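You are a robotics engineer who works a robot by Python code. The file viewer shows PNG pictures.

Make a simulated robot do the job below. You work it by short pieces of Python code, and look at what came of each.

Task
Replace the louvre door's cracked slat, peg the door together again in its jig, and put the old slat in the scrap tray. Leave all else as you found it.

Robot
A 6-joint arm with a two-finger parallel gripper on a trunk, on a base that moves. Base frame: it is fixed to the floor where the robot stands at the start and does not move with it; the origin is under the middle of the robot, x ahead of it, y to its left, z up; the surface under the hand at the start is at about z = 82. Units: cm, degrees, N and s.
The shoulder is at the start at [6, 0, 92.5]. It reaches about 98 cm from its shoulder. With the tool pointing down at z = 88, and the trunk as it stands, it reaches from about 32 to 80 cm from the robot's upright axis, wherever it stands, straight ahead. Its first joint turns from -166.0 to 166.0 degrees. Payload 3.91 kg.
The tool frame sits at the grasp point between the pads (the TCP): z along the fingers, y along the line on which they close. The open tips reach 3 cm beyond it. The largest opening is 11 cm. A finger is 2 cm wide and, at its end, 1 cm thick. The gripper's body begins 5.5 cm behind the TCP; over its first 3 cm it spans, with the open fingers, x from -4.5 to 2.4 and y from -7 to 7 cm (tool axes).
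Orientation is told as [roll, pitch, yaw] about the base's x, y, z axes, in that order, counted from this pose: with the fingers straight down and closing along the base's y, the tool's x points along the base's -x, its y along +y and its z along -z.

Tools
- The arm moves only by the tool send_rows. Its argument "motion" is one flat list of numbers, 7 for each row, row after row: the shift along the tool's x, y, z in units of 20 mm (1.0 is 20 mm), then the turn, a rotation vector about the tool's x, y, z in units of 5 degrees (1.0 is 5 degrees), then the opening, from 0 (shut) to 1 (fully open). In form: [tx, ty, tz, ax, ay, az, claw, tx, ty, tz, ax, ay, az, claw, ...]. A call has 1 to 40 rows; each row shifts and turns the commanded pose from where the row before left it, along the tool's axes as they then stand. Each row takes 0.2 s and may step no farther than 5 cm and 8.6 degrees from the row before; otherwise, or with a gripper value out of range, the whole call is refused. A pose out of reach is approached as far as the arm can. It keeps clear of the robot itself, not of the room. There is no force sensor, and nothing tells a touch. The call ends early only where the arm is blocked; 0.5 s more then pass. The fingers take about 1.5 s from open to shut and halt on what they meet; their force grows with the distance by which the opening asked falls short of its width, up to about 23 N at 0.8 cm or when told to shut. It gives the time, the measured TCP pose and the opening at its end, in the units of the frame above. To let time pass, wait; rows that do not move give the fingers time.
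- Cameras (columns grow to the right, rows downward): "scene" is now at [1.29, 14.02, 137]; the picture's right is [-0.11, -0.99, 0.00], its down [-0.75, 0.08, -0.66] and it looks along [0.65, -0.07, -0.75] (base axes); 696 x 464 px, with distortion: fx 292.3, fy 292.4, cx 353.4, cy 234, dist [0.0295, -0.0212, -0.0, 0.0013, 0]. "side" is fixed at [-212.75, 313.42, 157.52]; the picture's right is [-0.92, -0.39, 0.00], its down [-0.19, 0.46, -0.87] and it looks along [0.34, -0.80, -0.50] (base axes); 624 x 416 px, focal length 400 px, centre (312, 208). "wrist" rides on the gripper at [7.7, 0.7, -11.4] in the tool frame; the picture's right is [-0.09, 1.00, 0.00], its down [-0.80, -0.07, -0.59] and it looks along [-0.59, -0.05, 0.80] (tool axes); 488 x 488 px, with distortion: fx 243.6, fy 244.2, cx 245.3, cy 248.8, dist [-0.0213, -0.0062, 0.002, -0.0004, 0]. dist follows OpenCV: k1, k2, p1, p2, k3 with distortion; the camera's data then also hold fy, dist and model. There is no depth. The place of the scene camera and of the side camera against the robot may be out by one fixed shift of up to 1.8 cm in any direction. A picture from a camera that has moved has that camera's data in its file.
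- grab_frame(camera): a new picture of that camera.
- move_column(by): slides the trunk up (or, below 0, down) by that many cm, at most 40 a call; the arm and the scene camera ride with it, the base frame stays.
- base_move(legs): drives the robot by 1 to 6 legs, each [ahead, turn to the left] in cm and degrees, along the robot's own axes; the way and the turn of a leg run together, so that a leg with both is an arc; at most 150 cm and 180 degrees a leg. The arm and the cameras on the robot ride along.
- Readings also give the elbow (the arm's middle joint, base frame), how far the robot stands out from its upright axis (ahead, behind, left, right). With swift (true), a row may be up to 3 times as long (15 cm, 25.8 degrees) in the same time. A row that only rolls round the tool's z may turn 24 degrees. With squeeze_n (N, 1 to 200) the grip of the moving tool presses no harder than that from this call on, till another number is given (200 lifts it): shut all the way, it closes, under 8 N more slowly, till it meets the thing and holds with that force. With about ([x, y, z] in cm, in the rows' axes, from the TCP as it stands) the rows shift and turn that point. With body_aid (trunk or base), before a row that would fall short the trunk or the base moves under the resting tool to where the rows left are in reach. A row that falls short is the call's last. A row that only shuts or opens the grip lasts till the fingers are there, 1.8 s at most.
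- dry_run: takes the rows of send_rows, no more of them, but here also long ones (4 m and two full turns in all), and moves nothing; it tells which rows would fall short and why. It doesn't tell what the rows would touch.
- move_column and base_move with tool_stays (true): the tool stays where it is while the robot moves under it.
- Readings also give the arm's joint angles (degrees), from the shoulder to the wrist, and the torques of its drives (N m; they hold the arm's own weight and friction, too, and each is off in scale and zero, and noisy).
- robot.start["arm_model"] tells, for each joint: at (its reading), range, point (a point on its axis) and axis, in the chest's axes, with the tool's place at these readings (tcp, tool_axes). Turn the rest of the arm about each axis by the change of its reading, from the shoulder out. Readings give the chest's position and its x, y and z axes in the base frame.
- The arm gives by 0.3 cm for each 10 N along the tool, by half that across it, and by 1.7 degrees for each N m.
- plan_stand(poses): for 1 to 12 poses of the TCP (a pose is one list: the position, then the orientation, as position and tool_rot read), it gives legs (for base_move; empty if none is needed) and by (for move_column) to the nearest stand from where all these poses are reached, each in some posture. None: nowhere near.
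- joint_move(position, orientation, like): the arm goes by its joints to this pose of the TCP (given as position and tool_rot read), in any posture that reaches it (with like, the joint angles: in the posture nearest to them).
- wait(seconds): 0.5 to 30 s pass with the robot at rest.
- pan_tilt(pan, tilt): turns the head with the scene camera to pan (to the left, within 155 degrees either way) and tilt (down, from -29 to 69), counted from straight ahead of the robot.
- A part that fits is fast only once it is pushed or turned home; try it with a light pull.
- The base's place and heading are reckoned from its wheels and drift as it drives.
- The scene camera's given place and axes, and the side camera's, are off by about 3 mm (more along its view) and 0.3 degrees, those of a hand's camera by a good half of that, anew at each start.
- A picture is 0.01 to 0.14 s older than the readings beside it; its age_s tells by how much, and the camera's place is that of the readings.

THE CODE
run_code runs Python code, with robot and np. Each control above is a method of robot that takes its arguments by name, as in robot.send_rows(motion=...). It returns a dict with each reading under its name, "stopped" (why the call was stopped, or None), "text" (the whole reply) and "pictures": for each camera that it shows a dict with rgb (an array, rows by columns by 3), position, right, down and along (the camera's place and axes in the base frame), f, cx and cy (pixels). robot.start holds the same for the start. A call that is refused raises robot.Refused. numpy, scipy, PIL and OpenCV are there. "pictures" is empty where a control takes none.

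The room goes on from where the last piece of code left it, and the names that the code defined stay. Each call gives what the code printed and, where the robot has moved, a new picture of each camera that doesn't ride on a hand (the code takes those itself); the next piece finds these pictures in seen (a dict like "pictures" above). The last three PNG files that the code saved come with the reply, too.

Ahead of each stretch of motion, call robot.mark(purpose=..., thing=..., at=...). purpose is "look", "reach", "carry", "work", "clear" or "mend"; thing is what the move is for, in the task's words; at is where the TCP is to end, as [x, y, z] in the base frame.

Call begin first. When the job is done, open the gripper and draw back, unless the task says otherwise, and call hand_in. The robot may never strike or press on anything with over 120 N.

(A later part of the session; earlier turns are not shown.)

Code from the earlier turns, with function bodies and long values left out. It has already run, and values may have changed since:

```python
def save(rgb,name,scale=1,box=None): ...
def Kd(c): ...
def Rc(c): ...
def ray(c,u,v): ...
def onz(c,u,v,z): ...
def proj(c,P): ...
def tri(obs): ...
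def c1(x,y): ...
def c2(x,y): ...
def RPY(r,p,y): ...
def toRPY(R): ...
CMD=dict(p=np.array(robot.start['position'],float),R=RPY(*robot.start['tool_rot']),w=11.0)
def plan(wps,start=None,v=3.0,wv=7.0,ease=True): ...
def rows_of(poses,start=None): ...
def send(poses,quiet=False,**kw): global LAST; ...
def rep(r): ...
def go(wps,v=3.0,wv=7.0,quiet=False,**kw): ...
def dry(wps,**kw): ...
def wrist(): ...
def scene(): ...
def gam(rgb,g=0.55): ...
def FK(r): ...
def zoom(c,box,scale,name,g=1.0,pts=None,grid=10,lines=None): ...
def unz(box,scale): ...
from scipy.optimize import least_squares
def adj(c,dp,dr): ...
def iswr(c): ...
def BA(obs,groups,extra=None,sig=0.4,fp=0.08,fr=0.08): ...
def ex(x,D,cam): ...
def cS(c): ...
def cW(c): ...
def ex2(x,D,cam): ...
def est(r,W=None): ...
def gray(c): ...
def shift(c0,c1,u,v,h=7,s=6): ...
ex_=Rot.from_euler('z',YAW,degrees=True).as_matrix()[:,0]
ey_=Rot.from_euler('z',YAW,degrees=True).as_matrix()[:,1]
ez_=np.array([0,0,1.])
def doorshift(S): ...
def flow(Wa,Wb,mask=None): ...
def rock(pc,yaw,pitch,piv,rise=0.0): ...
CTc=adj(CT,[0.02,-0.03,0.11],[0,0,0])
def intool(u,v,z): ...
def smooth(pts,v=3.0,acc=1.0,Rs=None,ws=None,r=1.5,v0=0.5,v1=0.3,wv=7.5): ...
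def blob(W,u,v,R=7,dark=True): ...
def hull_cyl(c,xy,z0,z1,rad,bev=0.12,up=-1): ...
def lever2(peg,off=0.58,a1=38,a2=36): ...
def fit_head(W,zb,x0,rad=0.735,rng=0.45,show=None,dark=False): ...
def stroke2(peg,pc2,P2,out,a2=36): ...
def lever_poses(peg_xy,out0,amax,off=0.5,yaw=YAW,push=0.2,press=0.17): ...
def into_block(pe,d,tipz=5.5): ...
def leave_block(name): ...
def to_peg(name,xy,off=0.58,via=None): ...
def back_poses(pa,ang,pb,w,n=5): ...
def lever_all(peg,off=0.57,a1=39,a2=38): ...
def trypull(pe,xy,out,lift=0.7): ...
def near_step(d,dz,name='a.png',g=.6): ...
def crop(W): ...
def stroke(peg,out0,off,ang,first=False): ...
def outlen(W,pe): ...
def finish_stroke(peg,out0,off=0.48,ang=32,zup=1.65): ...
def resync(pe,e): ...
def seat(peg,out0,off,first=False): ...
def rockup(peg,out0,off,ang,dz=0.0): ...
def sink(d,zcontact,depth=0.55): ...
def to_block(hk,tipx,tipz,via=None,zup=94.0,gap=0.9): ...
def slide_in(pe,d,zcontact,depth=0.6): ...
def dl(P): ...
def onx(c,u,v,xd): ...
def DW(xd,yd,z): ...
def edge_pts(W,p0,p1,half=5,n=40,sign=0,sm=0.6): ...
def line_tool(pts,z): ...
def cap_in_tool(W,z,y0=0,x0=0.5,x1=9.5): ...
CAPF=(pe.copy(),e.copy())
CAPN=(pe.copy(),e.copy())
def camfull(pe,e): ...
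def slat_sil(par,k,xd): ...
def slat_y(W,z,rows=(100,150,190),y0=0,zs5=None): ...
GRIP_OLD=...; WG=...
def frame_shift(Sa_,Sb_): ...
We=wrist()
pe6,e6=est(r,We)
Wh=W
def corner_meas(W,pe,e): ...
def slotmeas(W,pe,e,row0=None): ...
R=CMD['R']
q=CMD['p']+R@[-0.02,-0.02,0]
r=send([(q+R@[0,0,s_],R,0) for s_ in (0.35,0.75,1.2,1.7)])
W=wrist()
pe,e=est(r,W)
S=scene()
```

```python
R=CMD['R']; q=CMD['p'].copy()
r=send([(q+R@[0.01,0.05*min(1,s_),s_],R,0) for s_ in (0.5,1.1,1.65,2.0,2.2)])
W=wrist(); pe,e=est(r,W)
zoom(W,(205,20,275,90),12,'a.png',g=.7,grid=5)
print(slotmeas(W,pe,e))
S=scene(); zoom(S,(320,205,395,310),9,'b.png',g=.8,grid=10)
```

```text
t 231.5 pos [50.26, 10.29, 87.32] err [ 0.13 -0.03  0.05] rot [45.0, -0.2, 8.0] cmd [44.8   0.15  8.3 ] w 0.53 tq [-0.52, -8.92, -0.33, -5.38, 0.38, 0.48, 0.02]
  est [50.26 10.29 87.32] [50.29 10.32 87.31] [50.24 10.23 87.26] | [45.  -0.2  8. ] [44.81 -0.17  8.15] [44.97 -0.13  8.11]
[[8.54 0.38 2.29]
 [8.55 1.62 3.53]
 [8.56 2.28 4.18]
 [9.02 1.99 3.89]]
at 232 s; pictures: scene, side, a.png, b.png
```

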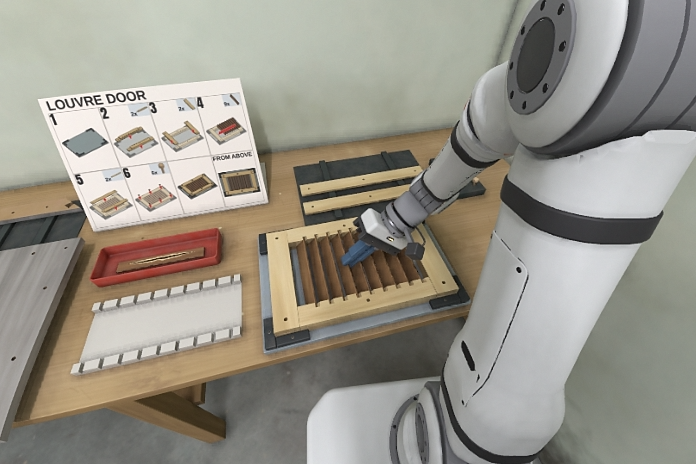

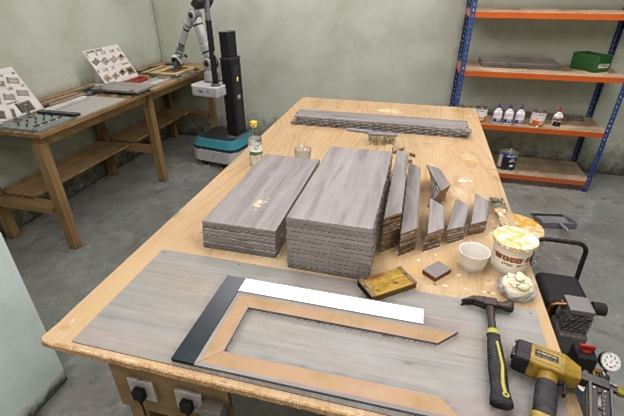

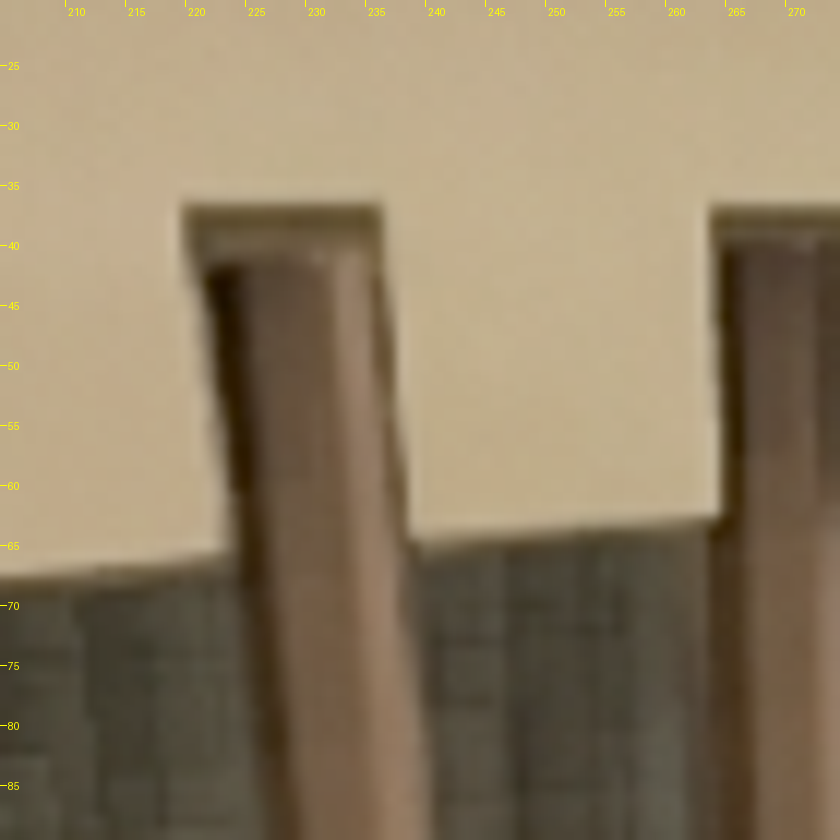

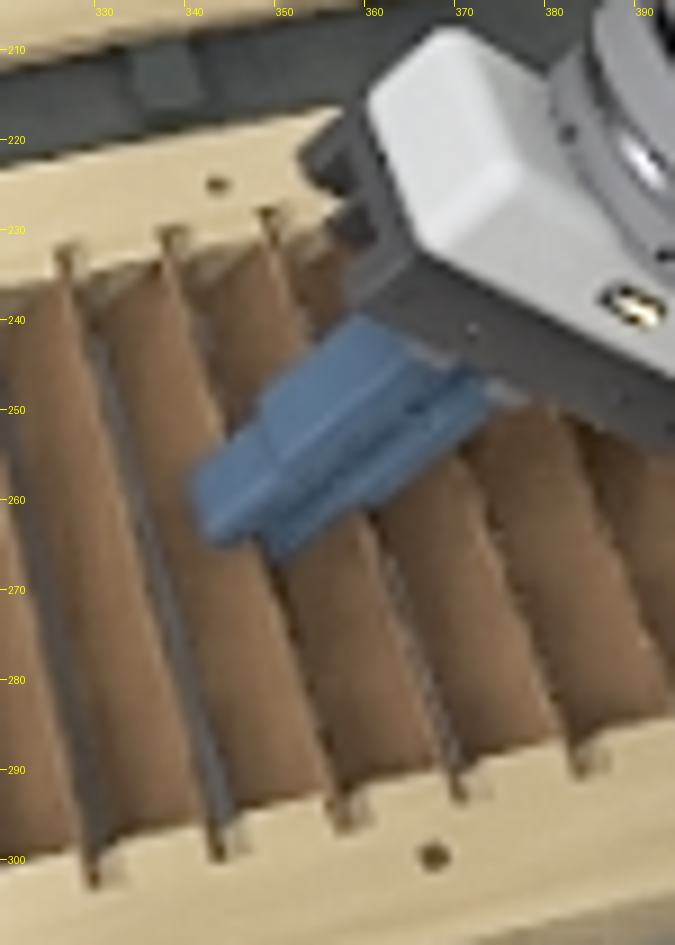

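```python
R=CMD['R']; q=CMD['p'].copy()
robot.mark(purpose='clear',thing='new slat',at=[float(v) for v in q-3*R[:,2]])
r=send([(q,R,0.95)]+[(q+R@[0,0.06*min(1,s_),-s_],R,0.95) for s_ in (0.4,1.1,2.0)])
W=wrist(); pe,e=est(r,W); Wrel=W
zoom(W,(150,20,330,110),6,'a.png',g=.7,grid=10)
print(CAPN,CAPF)
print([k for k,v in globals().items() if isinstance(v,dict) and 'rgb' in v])
```

```text
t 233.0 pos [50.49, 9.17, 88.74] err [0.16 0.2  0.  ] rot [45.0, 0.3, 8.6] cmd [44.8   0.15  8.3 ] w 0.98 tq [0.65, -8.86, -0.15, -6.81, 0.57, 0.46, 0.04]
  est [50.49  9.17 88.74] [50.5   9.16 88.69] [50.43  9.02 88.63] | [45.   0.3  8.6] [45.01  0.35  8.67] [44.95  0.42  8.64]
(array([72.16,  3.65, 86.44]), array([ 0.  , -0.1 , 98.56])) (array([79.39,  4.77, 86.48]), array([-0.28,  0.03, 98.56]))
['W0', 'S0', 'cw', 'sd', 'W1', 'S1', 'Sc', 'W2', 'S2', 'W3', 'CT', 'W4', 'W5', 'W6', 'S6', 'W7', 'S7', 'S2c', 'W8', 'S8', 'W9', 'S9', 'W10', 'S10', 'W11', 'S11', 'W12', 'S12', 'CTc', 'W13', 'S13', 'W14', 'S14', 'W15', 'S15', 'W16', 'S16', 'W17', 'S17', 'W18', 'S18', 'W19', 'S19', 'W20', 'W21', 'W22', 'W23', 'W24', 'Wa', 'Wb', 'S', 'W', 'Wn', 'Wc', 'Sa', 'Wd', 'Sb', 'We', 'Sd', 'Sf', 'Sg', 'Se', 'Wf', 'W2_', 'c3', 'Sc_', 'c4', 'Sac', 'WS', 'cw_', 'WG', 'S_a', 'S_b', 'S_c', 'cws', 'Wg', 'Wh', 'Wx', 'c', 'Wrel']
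at 233 s; pictures: scene, side, a.png
```

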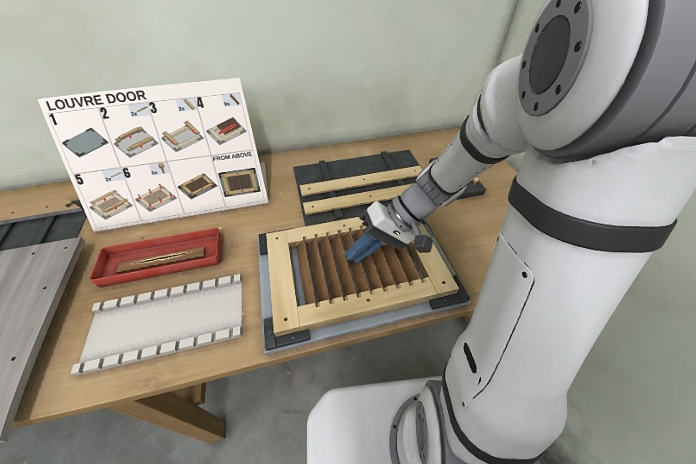

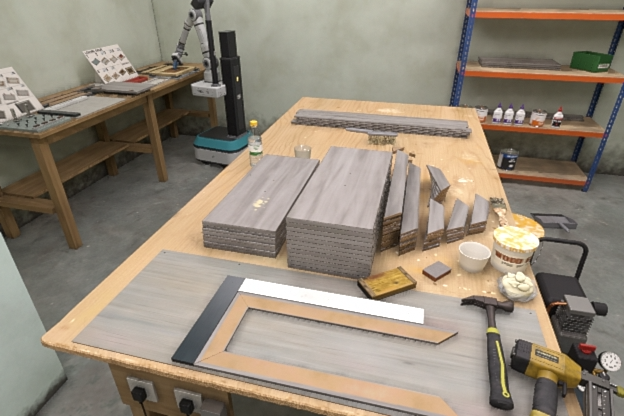

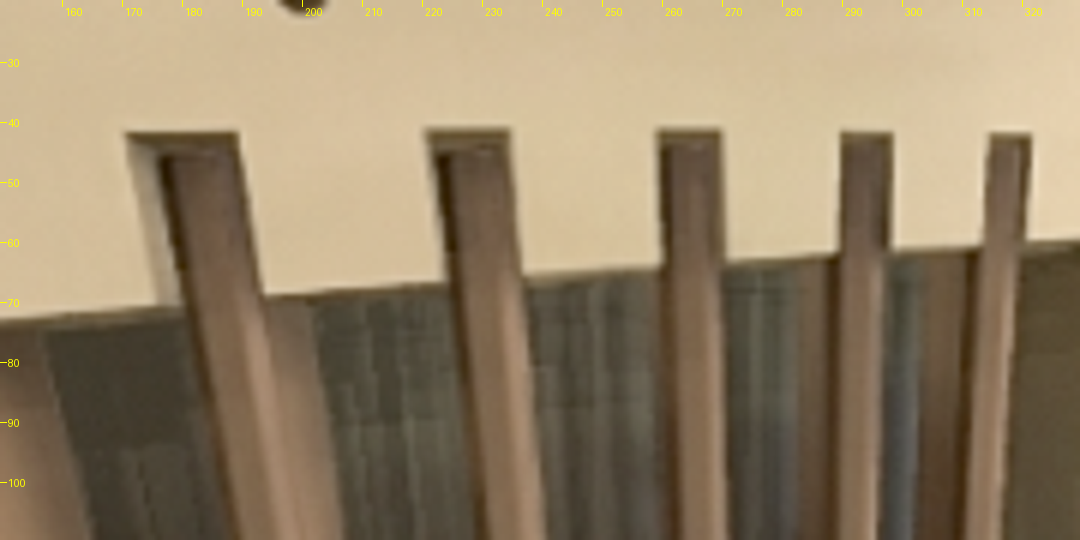

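```python
R=CMD['R']; q=CMD['p'].copy()
tg=CAPN[0].copy(); tg[2]=88.2
robot.mark(purpose='reach',thing='near cap strip',at=[float(v) for v in CAPN[0]])
ps=smooth([q-2.0*R[:,2]+1.5*ez_,np.array([70.5,3.9,92.2]),tg],v=3.5,r=2.5,Rs=(RPY(0,0,98.5),0.04,0.9),ws=(5.3,0.1,0.8),v0=.6,v1=.2)
print(len(ps))
for q_,R_,w in ps: print(q_.round(1),toRPY(R_).round(0),min((q_+R_@np.array(k))[2] for k in ([0,0,3],[2.4,-7,-5.5],[-4.5,-7,-5.5],[0,-w/2-1,3])).round(1))
print(robot.dry_run(motion=rows_of(ps))['text'][:400])
```

```text
17
[50.4  8.5 89.7] [45.  0.  8.] 86.5
[50.8  7.8 91.1] [42. -2. 14.] 87.9
[52.3  7.3 91.7] [39. -4. 21.] 88.3
[53.9  7.  91.7] [36. -6. 27.] 88.2
[55.6  6.6 91.8] [33. -8. 34.] 88.2
[57.2  6.3 91.8] [29. -9. 41.] 88.2
[58.9  6.  91.9] [26. -9. 47.] 88.2
[60.5  5.7 91.9] [22. -9. 54.] 88.2
[62.2  5.4 92. ] [18. -9. 61.] 88.3
[63.8  5.1 92. ] [15. -8. 68.] 88.4
[65.5  4.8 92.1] [11. -7. 75.] 88.5
[67.1  4.5 92.1] [ 8. -6. 81.] 88.7
[68.8  4.2 92.1] [ 5. -4. 88.] 88.8
[70.3  3.9 91.5] [ 2. -2. 94.] 88.4
[71.3  3.8 90.2] [-0.  0. 98.] 87.2
[71.9  3.7 88.8] [-0.  0. 98.] 85.8
[72.2  3.6 88.2] [-0.  0. 98.] 85.2
every row is in reach
at 233 s; pictures: scene, side
```

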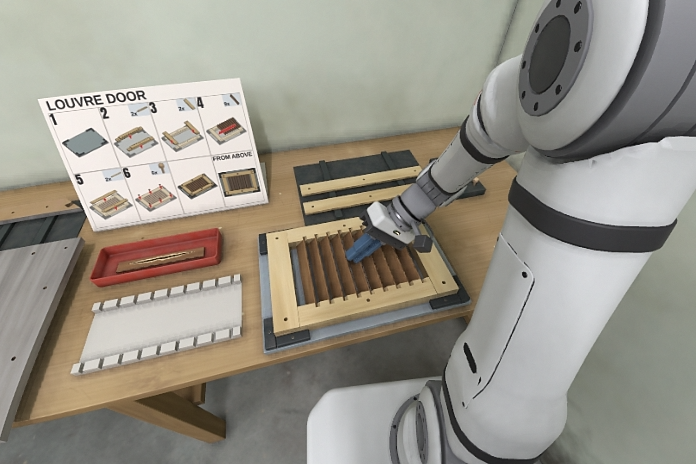

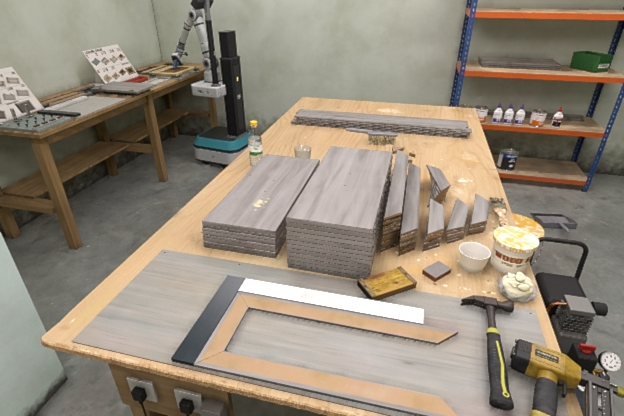

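```python
r=send(ps)
W=wrist(); pe,e=est(r,W)
zt_=pe[2]-83.83
y,a,wd=cap_in_tool(W,zt_); print(y,a,wd)
uv=proj(CTc,[0,y,zt_])[0]; b=blob(W,*uv); print(b,intool(b[0],b[1],zt_))
save(gam(W['rgb'],.8),'a.png',2)
zoom(W,(225,190,265,225),20,'b.png',g=.8,pts=[b[:2]],grid=5)
```

```text
t 236.9 pos [72.29, 3.73, 88.04] err [ 0.13  0.08 -0.16] rot [0.3, -0.2, 98.1] cmd [-0.   0.  98.5] w 5.21 tq [0.03, -15.59, -0.13, -8.64, -0.04, -0.12, 0.1]
  est [72.29  3.73 88.04] [72.33  3.83 88.03] [72.37  3.69 88.04] | [ 0.3 -0.2 98.1] [ 0.28 -0.19 98.29] [ 0.36 -0.05 98.2 ]
  edges [[-1.9  -0.36  0.01]
 [ 2.12 -0.29  0.01]]
0.1120695511400237 -0.3228521453038338 4.024350196879381
[247.57 205.59   4.51] [0.07 0.13 4.21]
at 237 s; pictures: scene, side, a.png, b.png
```

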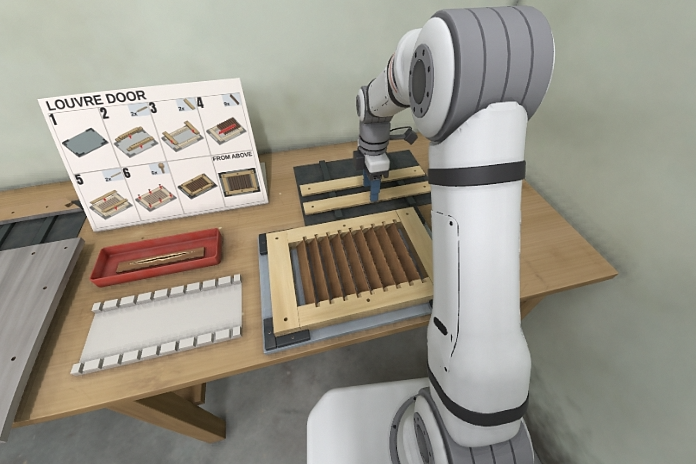

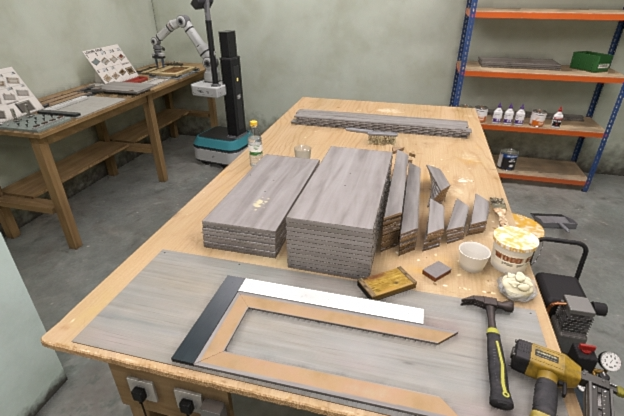

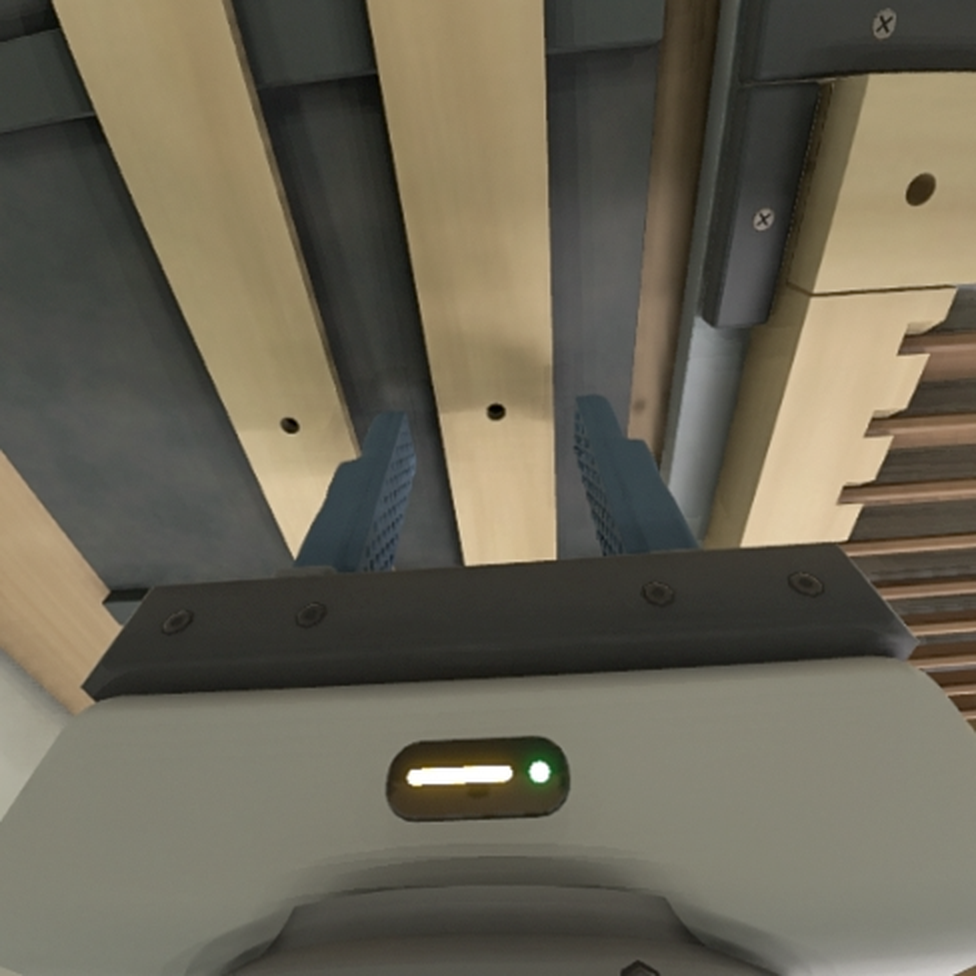

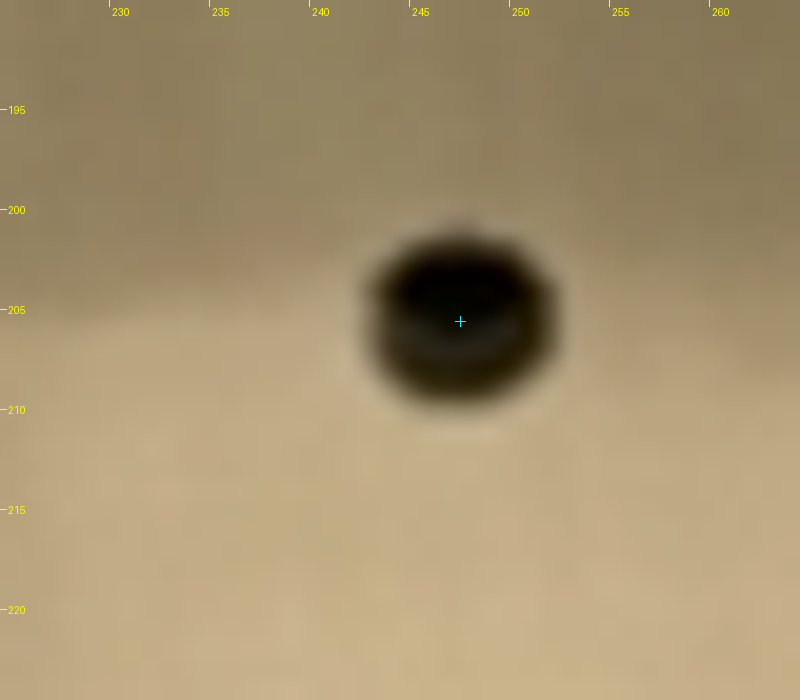

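```python
resync(pe,e)
tg=pe+RPY(*e)@[0.05,0.1,zt_-2.62]; tg[2]=86.47; Rn=RPY(0,0,98.5)
ps=smooth([tg],v=1.0,Rs=(Rn,),ws=(4.8,0,1),v0=.4,v1=.25)
r=send(ps+[(tg,Rn,0)])
W=wrist(); pe,e=est(r,W); Wcap=W; Pcap=(pe,e)
zt_=pe[2]-83.83
y,a,wd=cap_in_tool(W,zt_,x0=2); print(y,a,wd)
uv=proj(CTc,[0,y,zt_])[0]; b=blob(W,*uv); print(b,intool(b[0],b[1],zt_))
save(gam(W['rgb'],.8),'a.png',2)
```

```text
t 238.4 pos [72.16, 3.69, 86.57] err [-0.07  0.    0.1 ] rot [-0.1, 0.0, 98.7] cmd [ 0.   0.  98.5] w 3.96 tq [0.07, -15.28, -0.43, -8.36, 0.04, -0.09, 0.08]
  est [72.16  3.69 86.57] [72.28  3.69 86.65] [72.16  3.59 86.46] | [-0.1  0.  98.7] [-0.31 -0.06 98.84] [-0.2   0.17 98.89]
  edges [[-2.03  0.23  0.01]
 [ 1.99  0.29  0.  ]]
-0.016194631902134993 0.2594548429055299 4.01850613059773
[245.94 217.07   4.63] [-0.    0.    2.73]
at 238 s; pictures: scene, side, a.png
```

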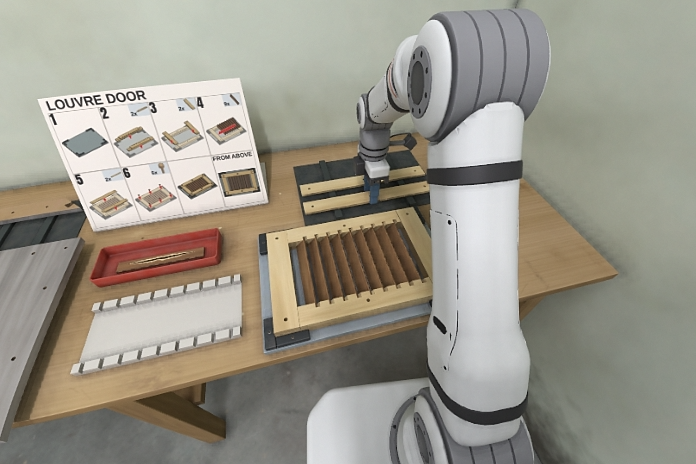

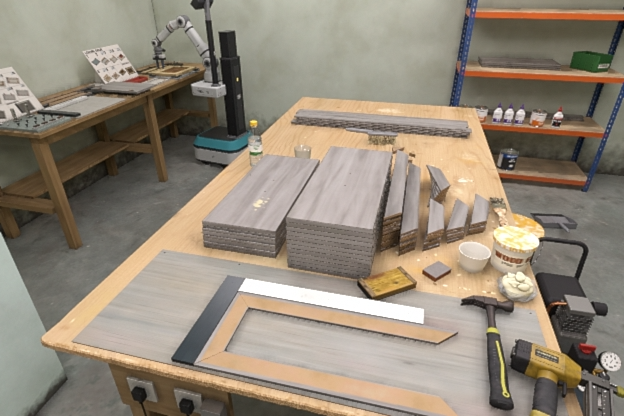

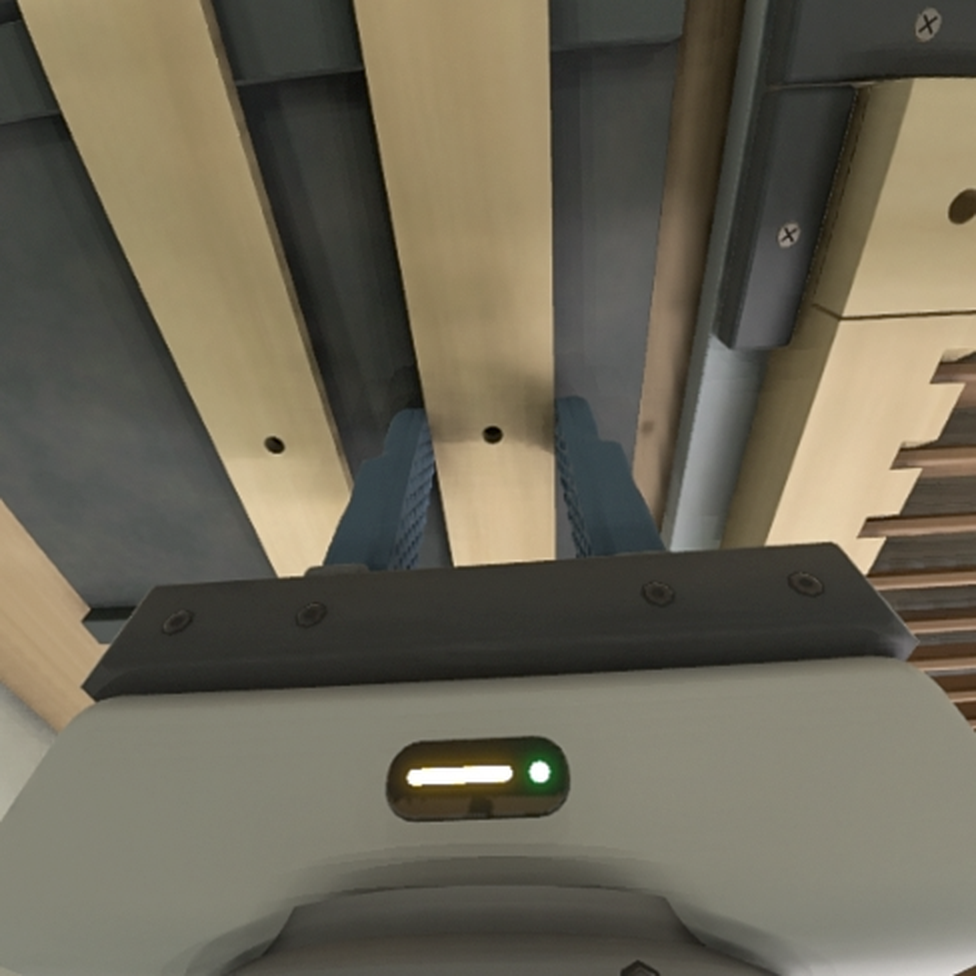

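```python
resync(pe,e)
NMb=np.array([40.46,8.98,0]); p0=CMD['p'].copy()
robot.mark(purpose='carry',thing='near cap strip',at=[40.46,8.98,89.2])
hov=NMb+3.4*ex_+90.7*ez_
ps=smooth([p0+5.0*ez_,hov+4*ex_+0.8*ez_,hov],v=3.5,acc=0.8,r=2.5,Rs=(RPY(0,0,98.6),),v0=.3,v1=.15)
r=send(ps)
W=wrist(); pe,e=est(r,W); Wn1=W; Pn1=(pe,e)
y,a,wd=cap_in_tool(W,2.7,x0=2); print(y,a,wd)
uv=proj(CTc,[0,y,2.7])[0]; b=blob(W,*uv); print(b,intool(b[0],b[1],2.7))
save(gam(W['rgb'],.8),'a.png',2)
```

```text
t 241.7 pos [44.18, 9.58, 90.65] err [ 0.36  0.1  -0.05] rot [0.1, 0.0, 98.8] cmd [ 0.   0.  98.6] w 3.96 tq [-0.12, -5.35, -0.37, -8.69, -0.12, 0.02, 0.05]
  est [44.18  9.58 90.65] [44.1   9.56 90.59] [44.    9.64 90.48] | [ 0.1  0.  98.8] [-0.01 -0.   98.8 ] [ 0.12  0.11 98.77]
  edges [[-2.02  0.23  0.  ]
 [ 1.98  0.31  0.  ]]
-0.015653219861625822 0.26960167270963054 3.9993801299069034
[245.88 216.99   4.75] [0.02 0.   2.7 ]
at 242 s; pictures: scene, side, a.png
```

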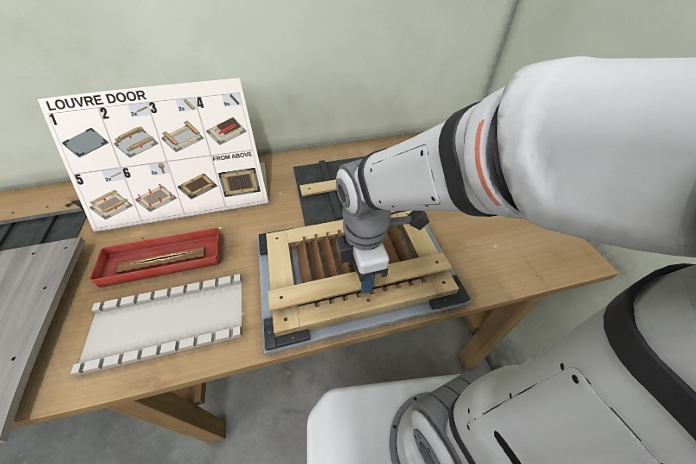

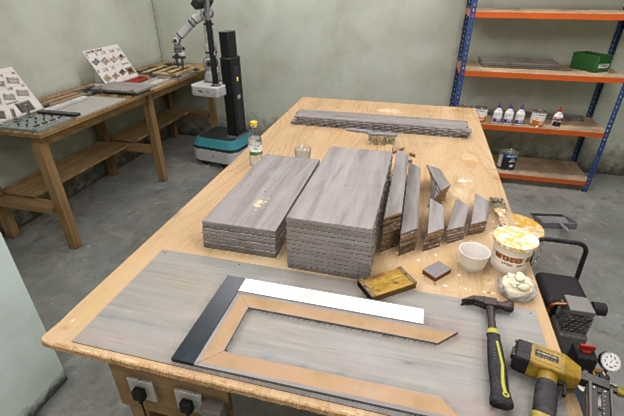

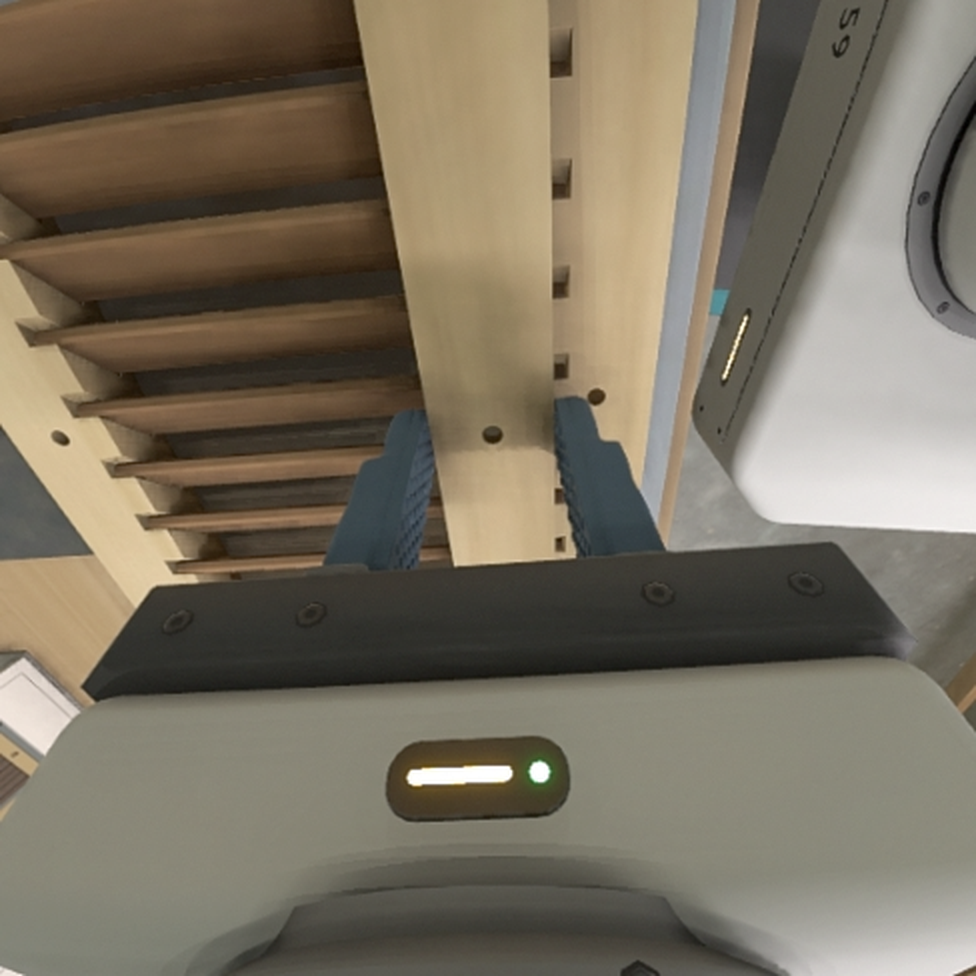

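```python
zs=pe[2]-85.92
b=blob(W,298.3,198.3); hN=intool(b[0],b[1],zs); print(b,hN,pe+RPY(*e)@hN)
b2=blob(W,30,219); hF=intool(b2[0],b2[1],zs); print(b2,hF,pe+RPY(*e)@hF, np.linalg.norm(hN-hF))
a_,b_=proj(CTc,[[9.5,hN[1]+2,zs],[-1,hN[1]+2,zs]])
pts=edge_pts(W,a_,b_,half=4); print('outer edge',line_tool(pts,zs))
zoom(W,(270,0,370,280),3.4,'a.png',g=.8,pts=pts[::3],grid=20)
zoom(W,(280,183,316,213),22,'b.png',g=.8,pts=[b[:2]],grid=5)
S=scene(); Sn1=S; zoom(S,(255,240,475,345),6,'c.png',g=.9,grid=20)
```

```text
[297.77 197.95   4.27] [0.14 3.69 4.65] [40.47  8.89 85.92]
[ 29.49 218.55   3.56] [  0.32 -16.46   4.65] [60.41 11.78 85.9 ] 20.152759174694065
outer edge (np.float64(5.660025744722533), np.float64(0.7133281868868601), np.float64(0.004420175867994558))
at 242 s; pictures: a.png, b.png, c.png
```

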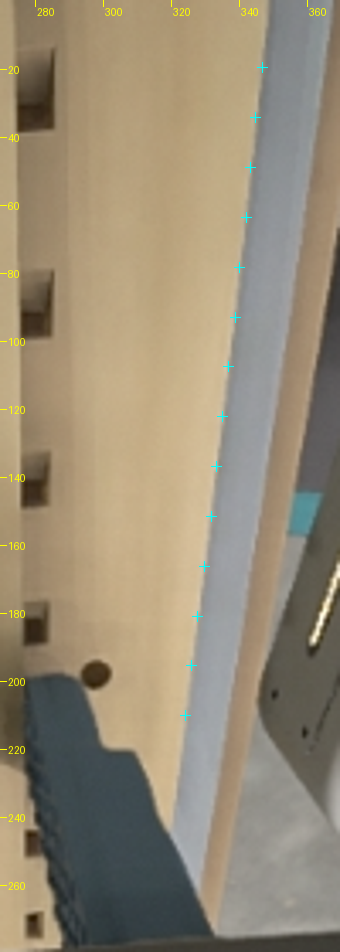

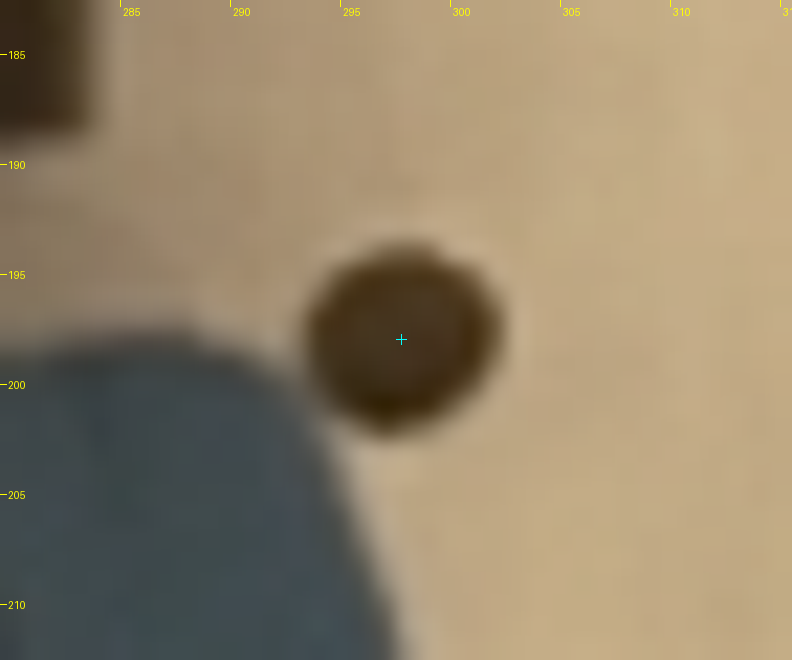

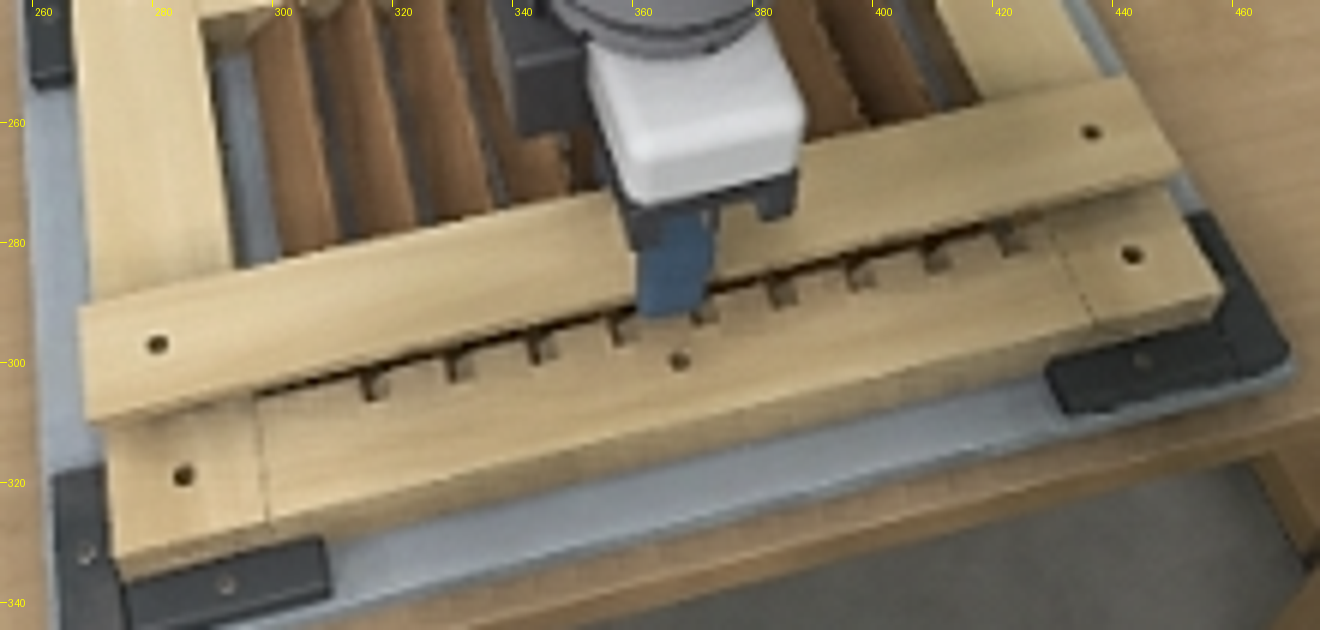

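```python
def spot(S,u,v,R=3):
    g=np.asarray(S['rgb']).astype(np.float32).sum(2)
    u0,v0=int(round(u)),int(round(v)); yy,xx=np.mgrid[v0-R:v0+R+1,u0-R:u0+R+1]; p=g[v0-R:v0+R+1,u0-R:u0+R+1]
    f=lambda a:(a[0]-a[1]*np.exp(-((xx-a[2])**2+(yy-a[3])**2)/(2*a[4]**2))-p).ravel()
    return least_squares(f,[np.median(p),np.median(p)-p.min(),u,v,1.1]).x[2:4]
c=cS(S)
cl=onz(c,*spot(S,281,297),pe[2]-2.7); cr=onz(c,*spot(S,436.3,261.6),pe[2]-2.7)
nl=onz(c,*spot(S,285,318.8),85.92); nr=onz(c,*spot(S,443.2,282),85.92); nm=onz(c,*spot(S,368,299.6),85.92)
ang=lambda a,b: np.degrees(np.arctan2((a-b)[1],(a-b)[0]))
print(cl,cr,(cl+cr)/2,np.linalg.norm(cl-cr),ang(cl,cr))
print(nl,nr,(nl+nr)/2,nm,np.linalg.norm(nl-nr),ang(nl,nr))
print(dl(nl),dl(nm),dl(nr))
print('rel',RPY(*e).T@((nl+nr)/2-(cl+cr)/2),RPY(*e).T@(nm-(cl+cr)/2))
```

```text
[41.7  25.17 87.87] [46.42 -6.07 87.87] [44.06  9.55 87.87] 31.597088425072453 98.58598577720565
[38.2  24.56 85.92] [42.69 -6.76 85.92] [40.45  8.9  85.92] [40.43  8.89 85.92] 31.643944648159668 98.1556646042972
[-9.94 15.83 85.92] [-10.03   0.    85.92] [-10.07 -15.81  85.92]
rel [0.09 3.67 1.96] [0.1  3.69 1.96]
at 242 s; pictures: none, as the robot has not moved
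```

```python
NLh,NMh,NRh=nl.copy(),nm.copy(),nr.copy()
resync(pe,e)
tg=pe+RPY(*e)@[0.1,3.69,0]; tg[2]=89.5; Rn=RPY(0,0,e[2]-0.43)
ps=smooth([tg+0.5*ez_+0.3*ex_,tg],v=1.5,acc=0.6,r=0.6,Rs=(Rn,),v0=.3,v1=.15)
r=send(ps)
W=wrist(); pe,e=est(r,W); S=scene()
save(gam(W['rgb'],.8),'a.png',2)
zoom(S,(255,240,475,345),6,'c.png',g=.9,grid=20)
def capcheck(S,zc,Lh,Rh):
    c=cS(S)
    cl=onz(c,*spot(S,*proj(c,[Lh[0],Lh[1],zc])[0]),zc); cr=onz(c,*spot(S,*proj(c,[Rh[0],Rh[1],zc])[0]),zc)
    a=(dl(cl)-dl(Lh))[:2]; b=(dl(cr)-dl(Rh))[:2]
    print('cap-hole minus frame-hole (door xy): left',a,'right',b,'mean',(a+b)/2,'yaw',round(ang(cl,cr)-ang(Lh,Rh),2))
    return a,b
capcheck(S,pe[2]-2.7,NLh,NRh)
```

```text
t 243.0 pos [40.22, 8.82, 89.68] err [-0.24 -0.11  0.18] rot [0.0, 0.0, 98.3] cmd [ 0.    0.   98.36] w 3.96 tq [0.51, -3.63, -0.38, -8.36, 0.09, -0.05, 0.01]
  est [40.22  8.82 89.68] [40.23  8.89 89.69] [40.14  8.86 89.64] | [ 0.   0.  98.3] [-0.01 -0.   98.3 ] [ 0.07  0.07 98.29]
cap-hole minus frame-hole (door xy): left [-0.24  0.02] right [-0.25  0.05] mean [-0.25  0.04] yaw -0.01
at 243 s; pictures: scene, side, a.png, c.png
```

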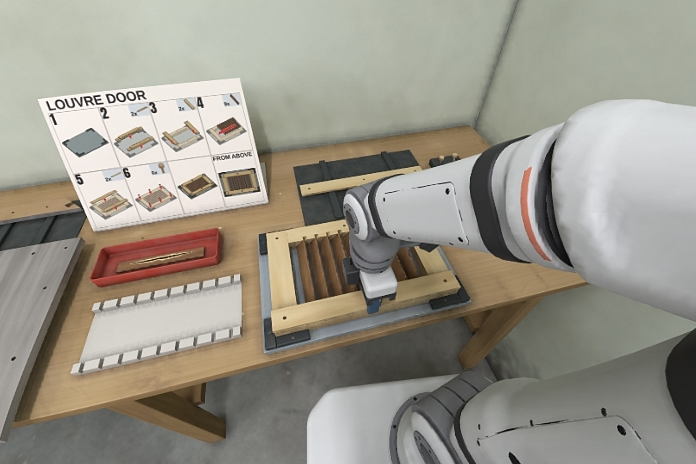

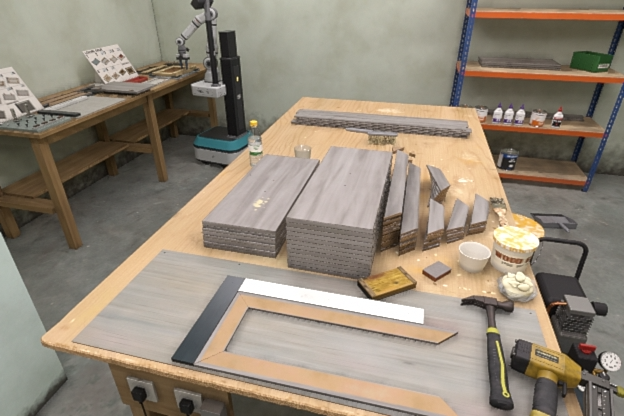

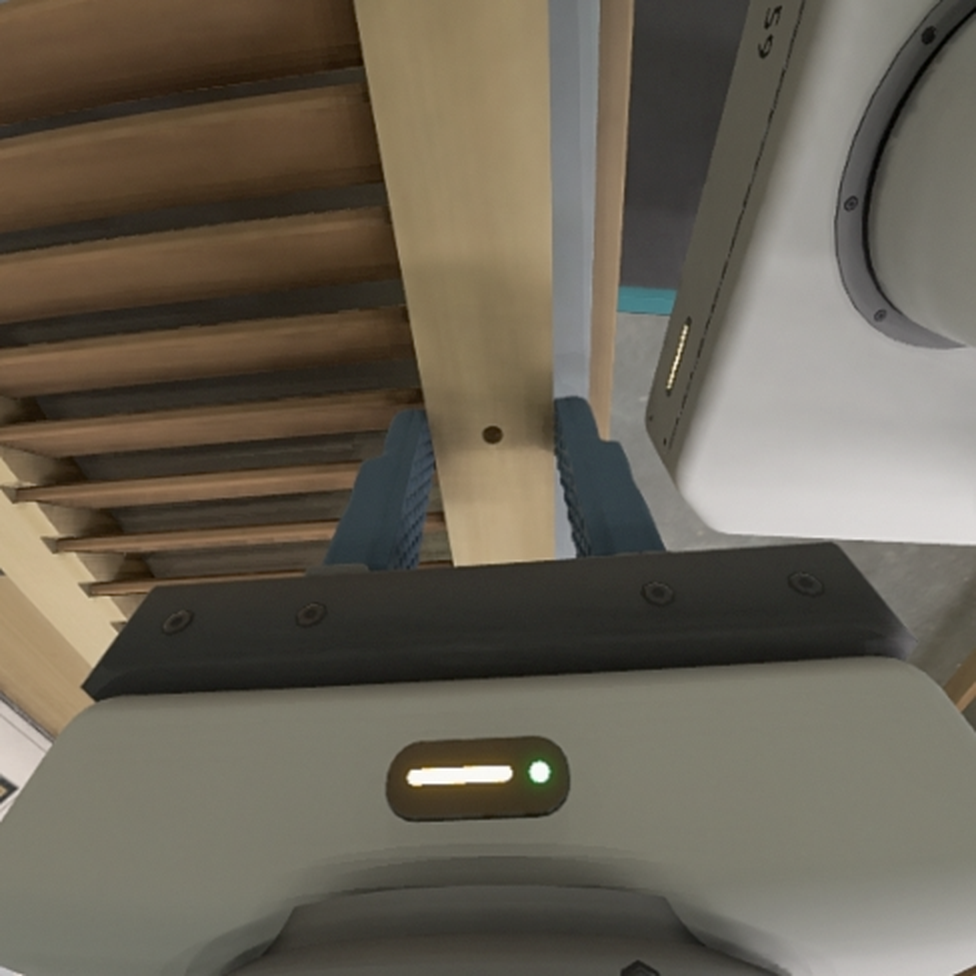

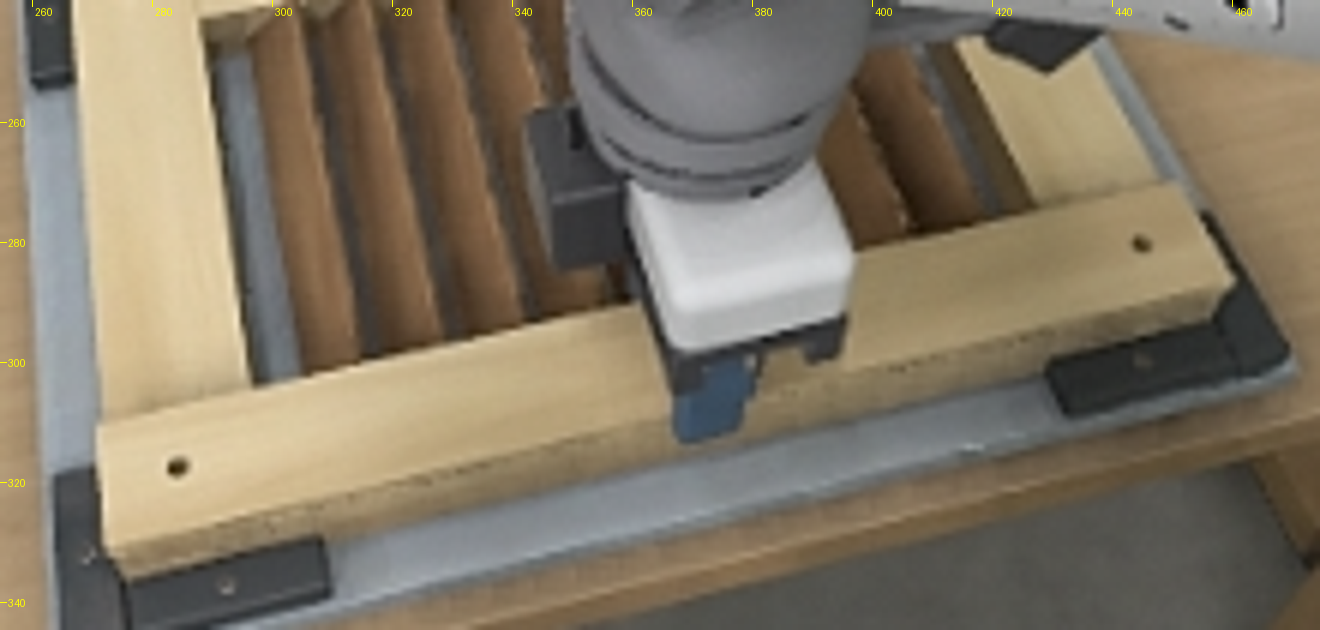

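```python
R=CMD['R']; q=CMD['p']+0.19*ex_-0.02*ey_
r=send([(q-0.15*ez_,R,0),(q-0.3*ez_,R,0)])
W=wrist(); pe,e=est(r,W); S=scene()
capcheck(S,pe[2]-2.7,NLh,NRh)
zoom(W,(230,202,262,232),24,'a.png',g=.6,grid=5)
```

```text
t 243.7 pos [40.43, 8.92, 89.46] err [-0.22 -0.02  0.26] rot [0.0, 0.0, 98.3] cmd [ 0.    0.   98.36] w 3.96 tq [0.12, -3.58, -0.25, -8.24, -0.1, -0.08, 0.09]
  est [40.43  8.92 89.46] [40.49  8.85 89.39] [40.47  8.7  89.49] | [ 0.   0.  98.3] [-0.01 -0.   98.3 ] [ 0.13  0.16 98.25]
cap-hole minus frame-hole (door xy): left [-0.01 -0.03] right [-0.02 -0.02] mean [-0.01 -0.02] yaw -0.02
at 244 s; pictures: scene, side, a.png
```

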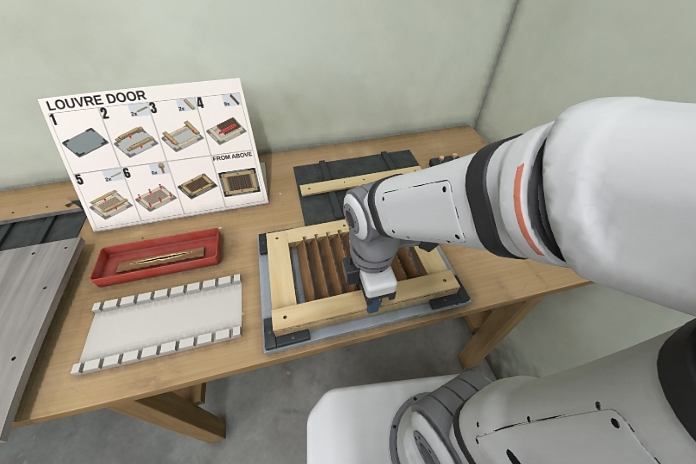

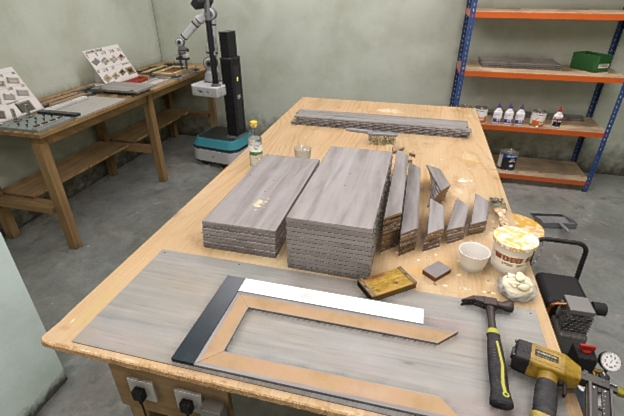

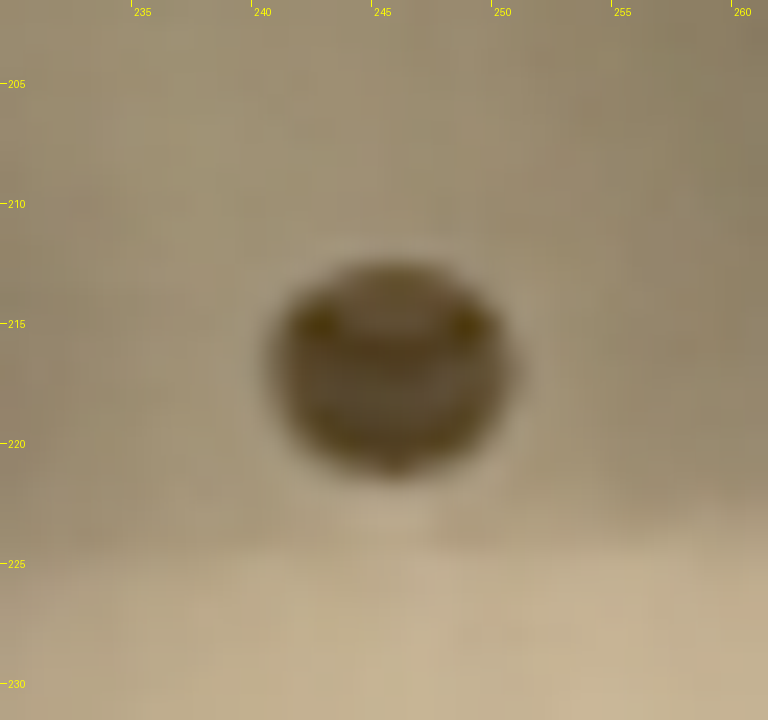

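```python
R=CMD['R']; q=CMD['p'].copy()
r=send([(q-0.17*ez_,R,0),(q-0.32*ez_,R,0)])
W=wrist(); pe,e=est(r,W); S=scene()
capcheck(S,86.5,NLh,NRh)
zoom(W,(230,202,262,232),24,'a.png',g=.6,grid=5)
```

```text
t 244.3 pos [40.45, 8.79, 89.24] err [-0.2  -0.15  0.36] rot [-0.2, 0.0, 98.3] cmd [ 0.    0.   98.36] w 3.96 tq [0.9, -2.51, -0.32, -6.32, -0.2, -0.19, 0.03]
  est [40.45  8.79 89.24] [40.45  8.79 89.21] [40.42  8.78 89.22] | [-0.2  0.  98.3] [-0.2  -0.05 98.3 ] [-0.16  0.12 98.28]
cap-hole minus frame-hole (door xy): left [-0.01 -0.11] right [-0.03 -0.11] mean [-0.02 -0.11] yaw -0.03
at 244 s; pictures: scene, side, a.png
```

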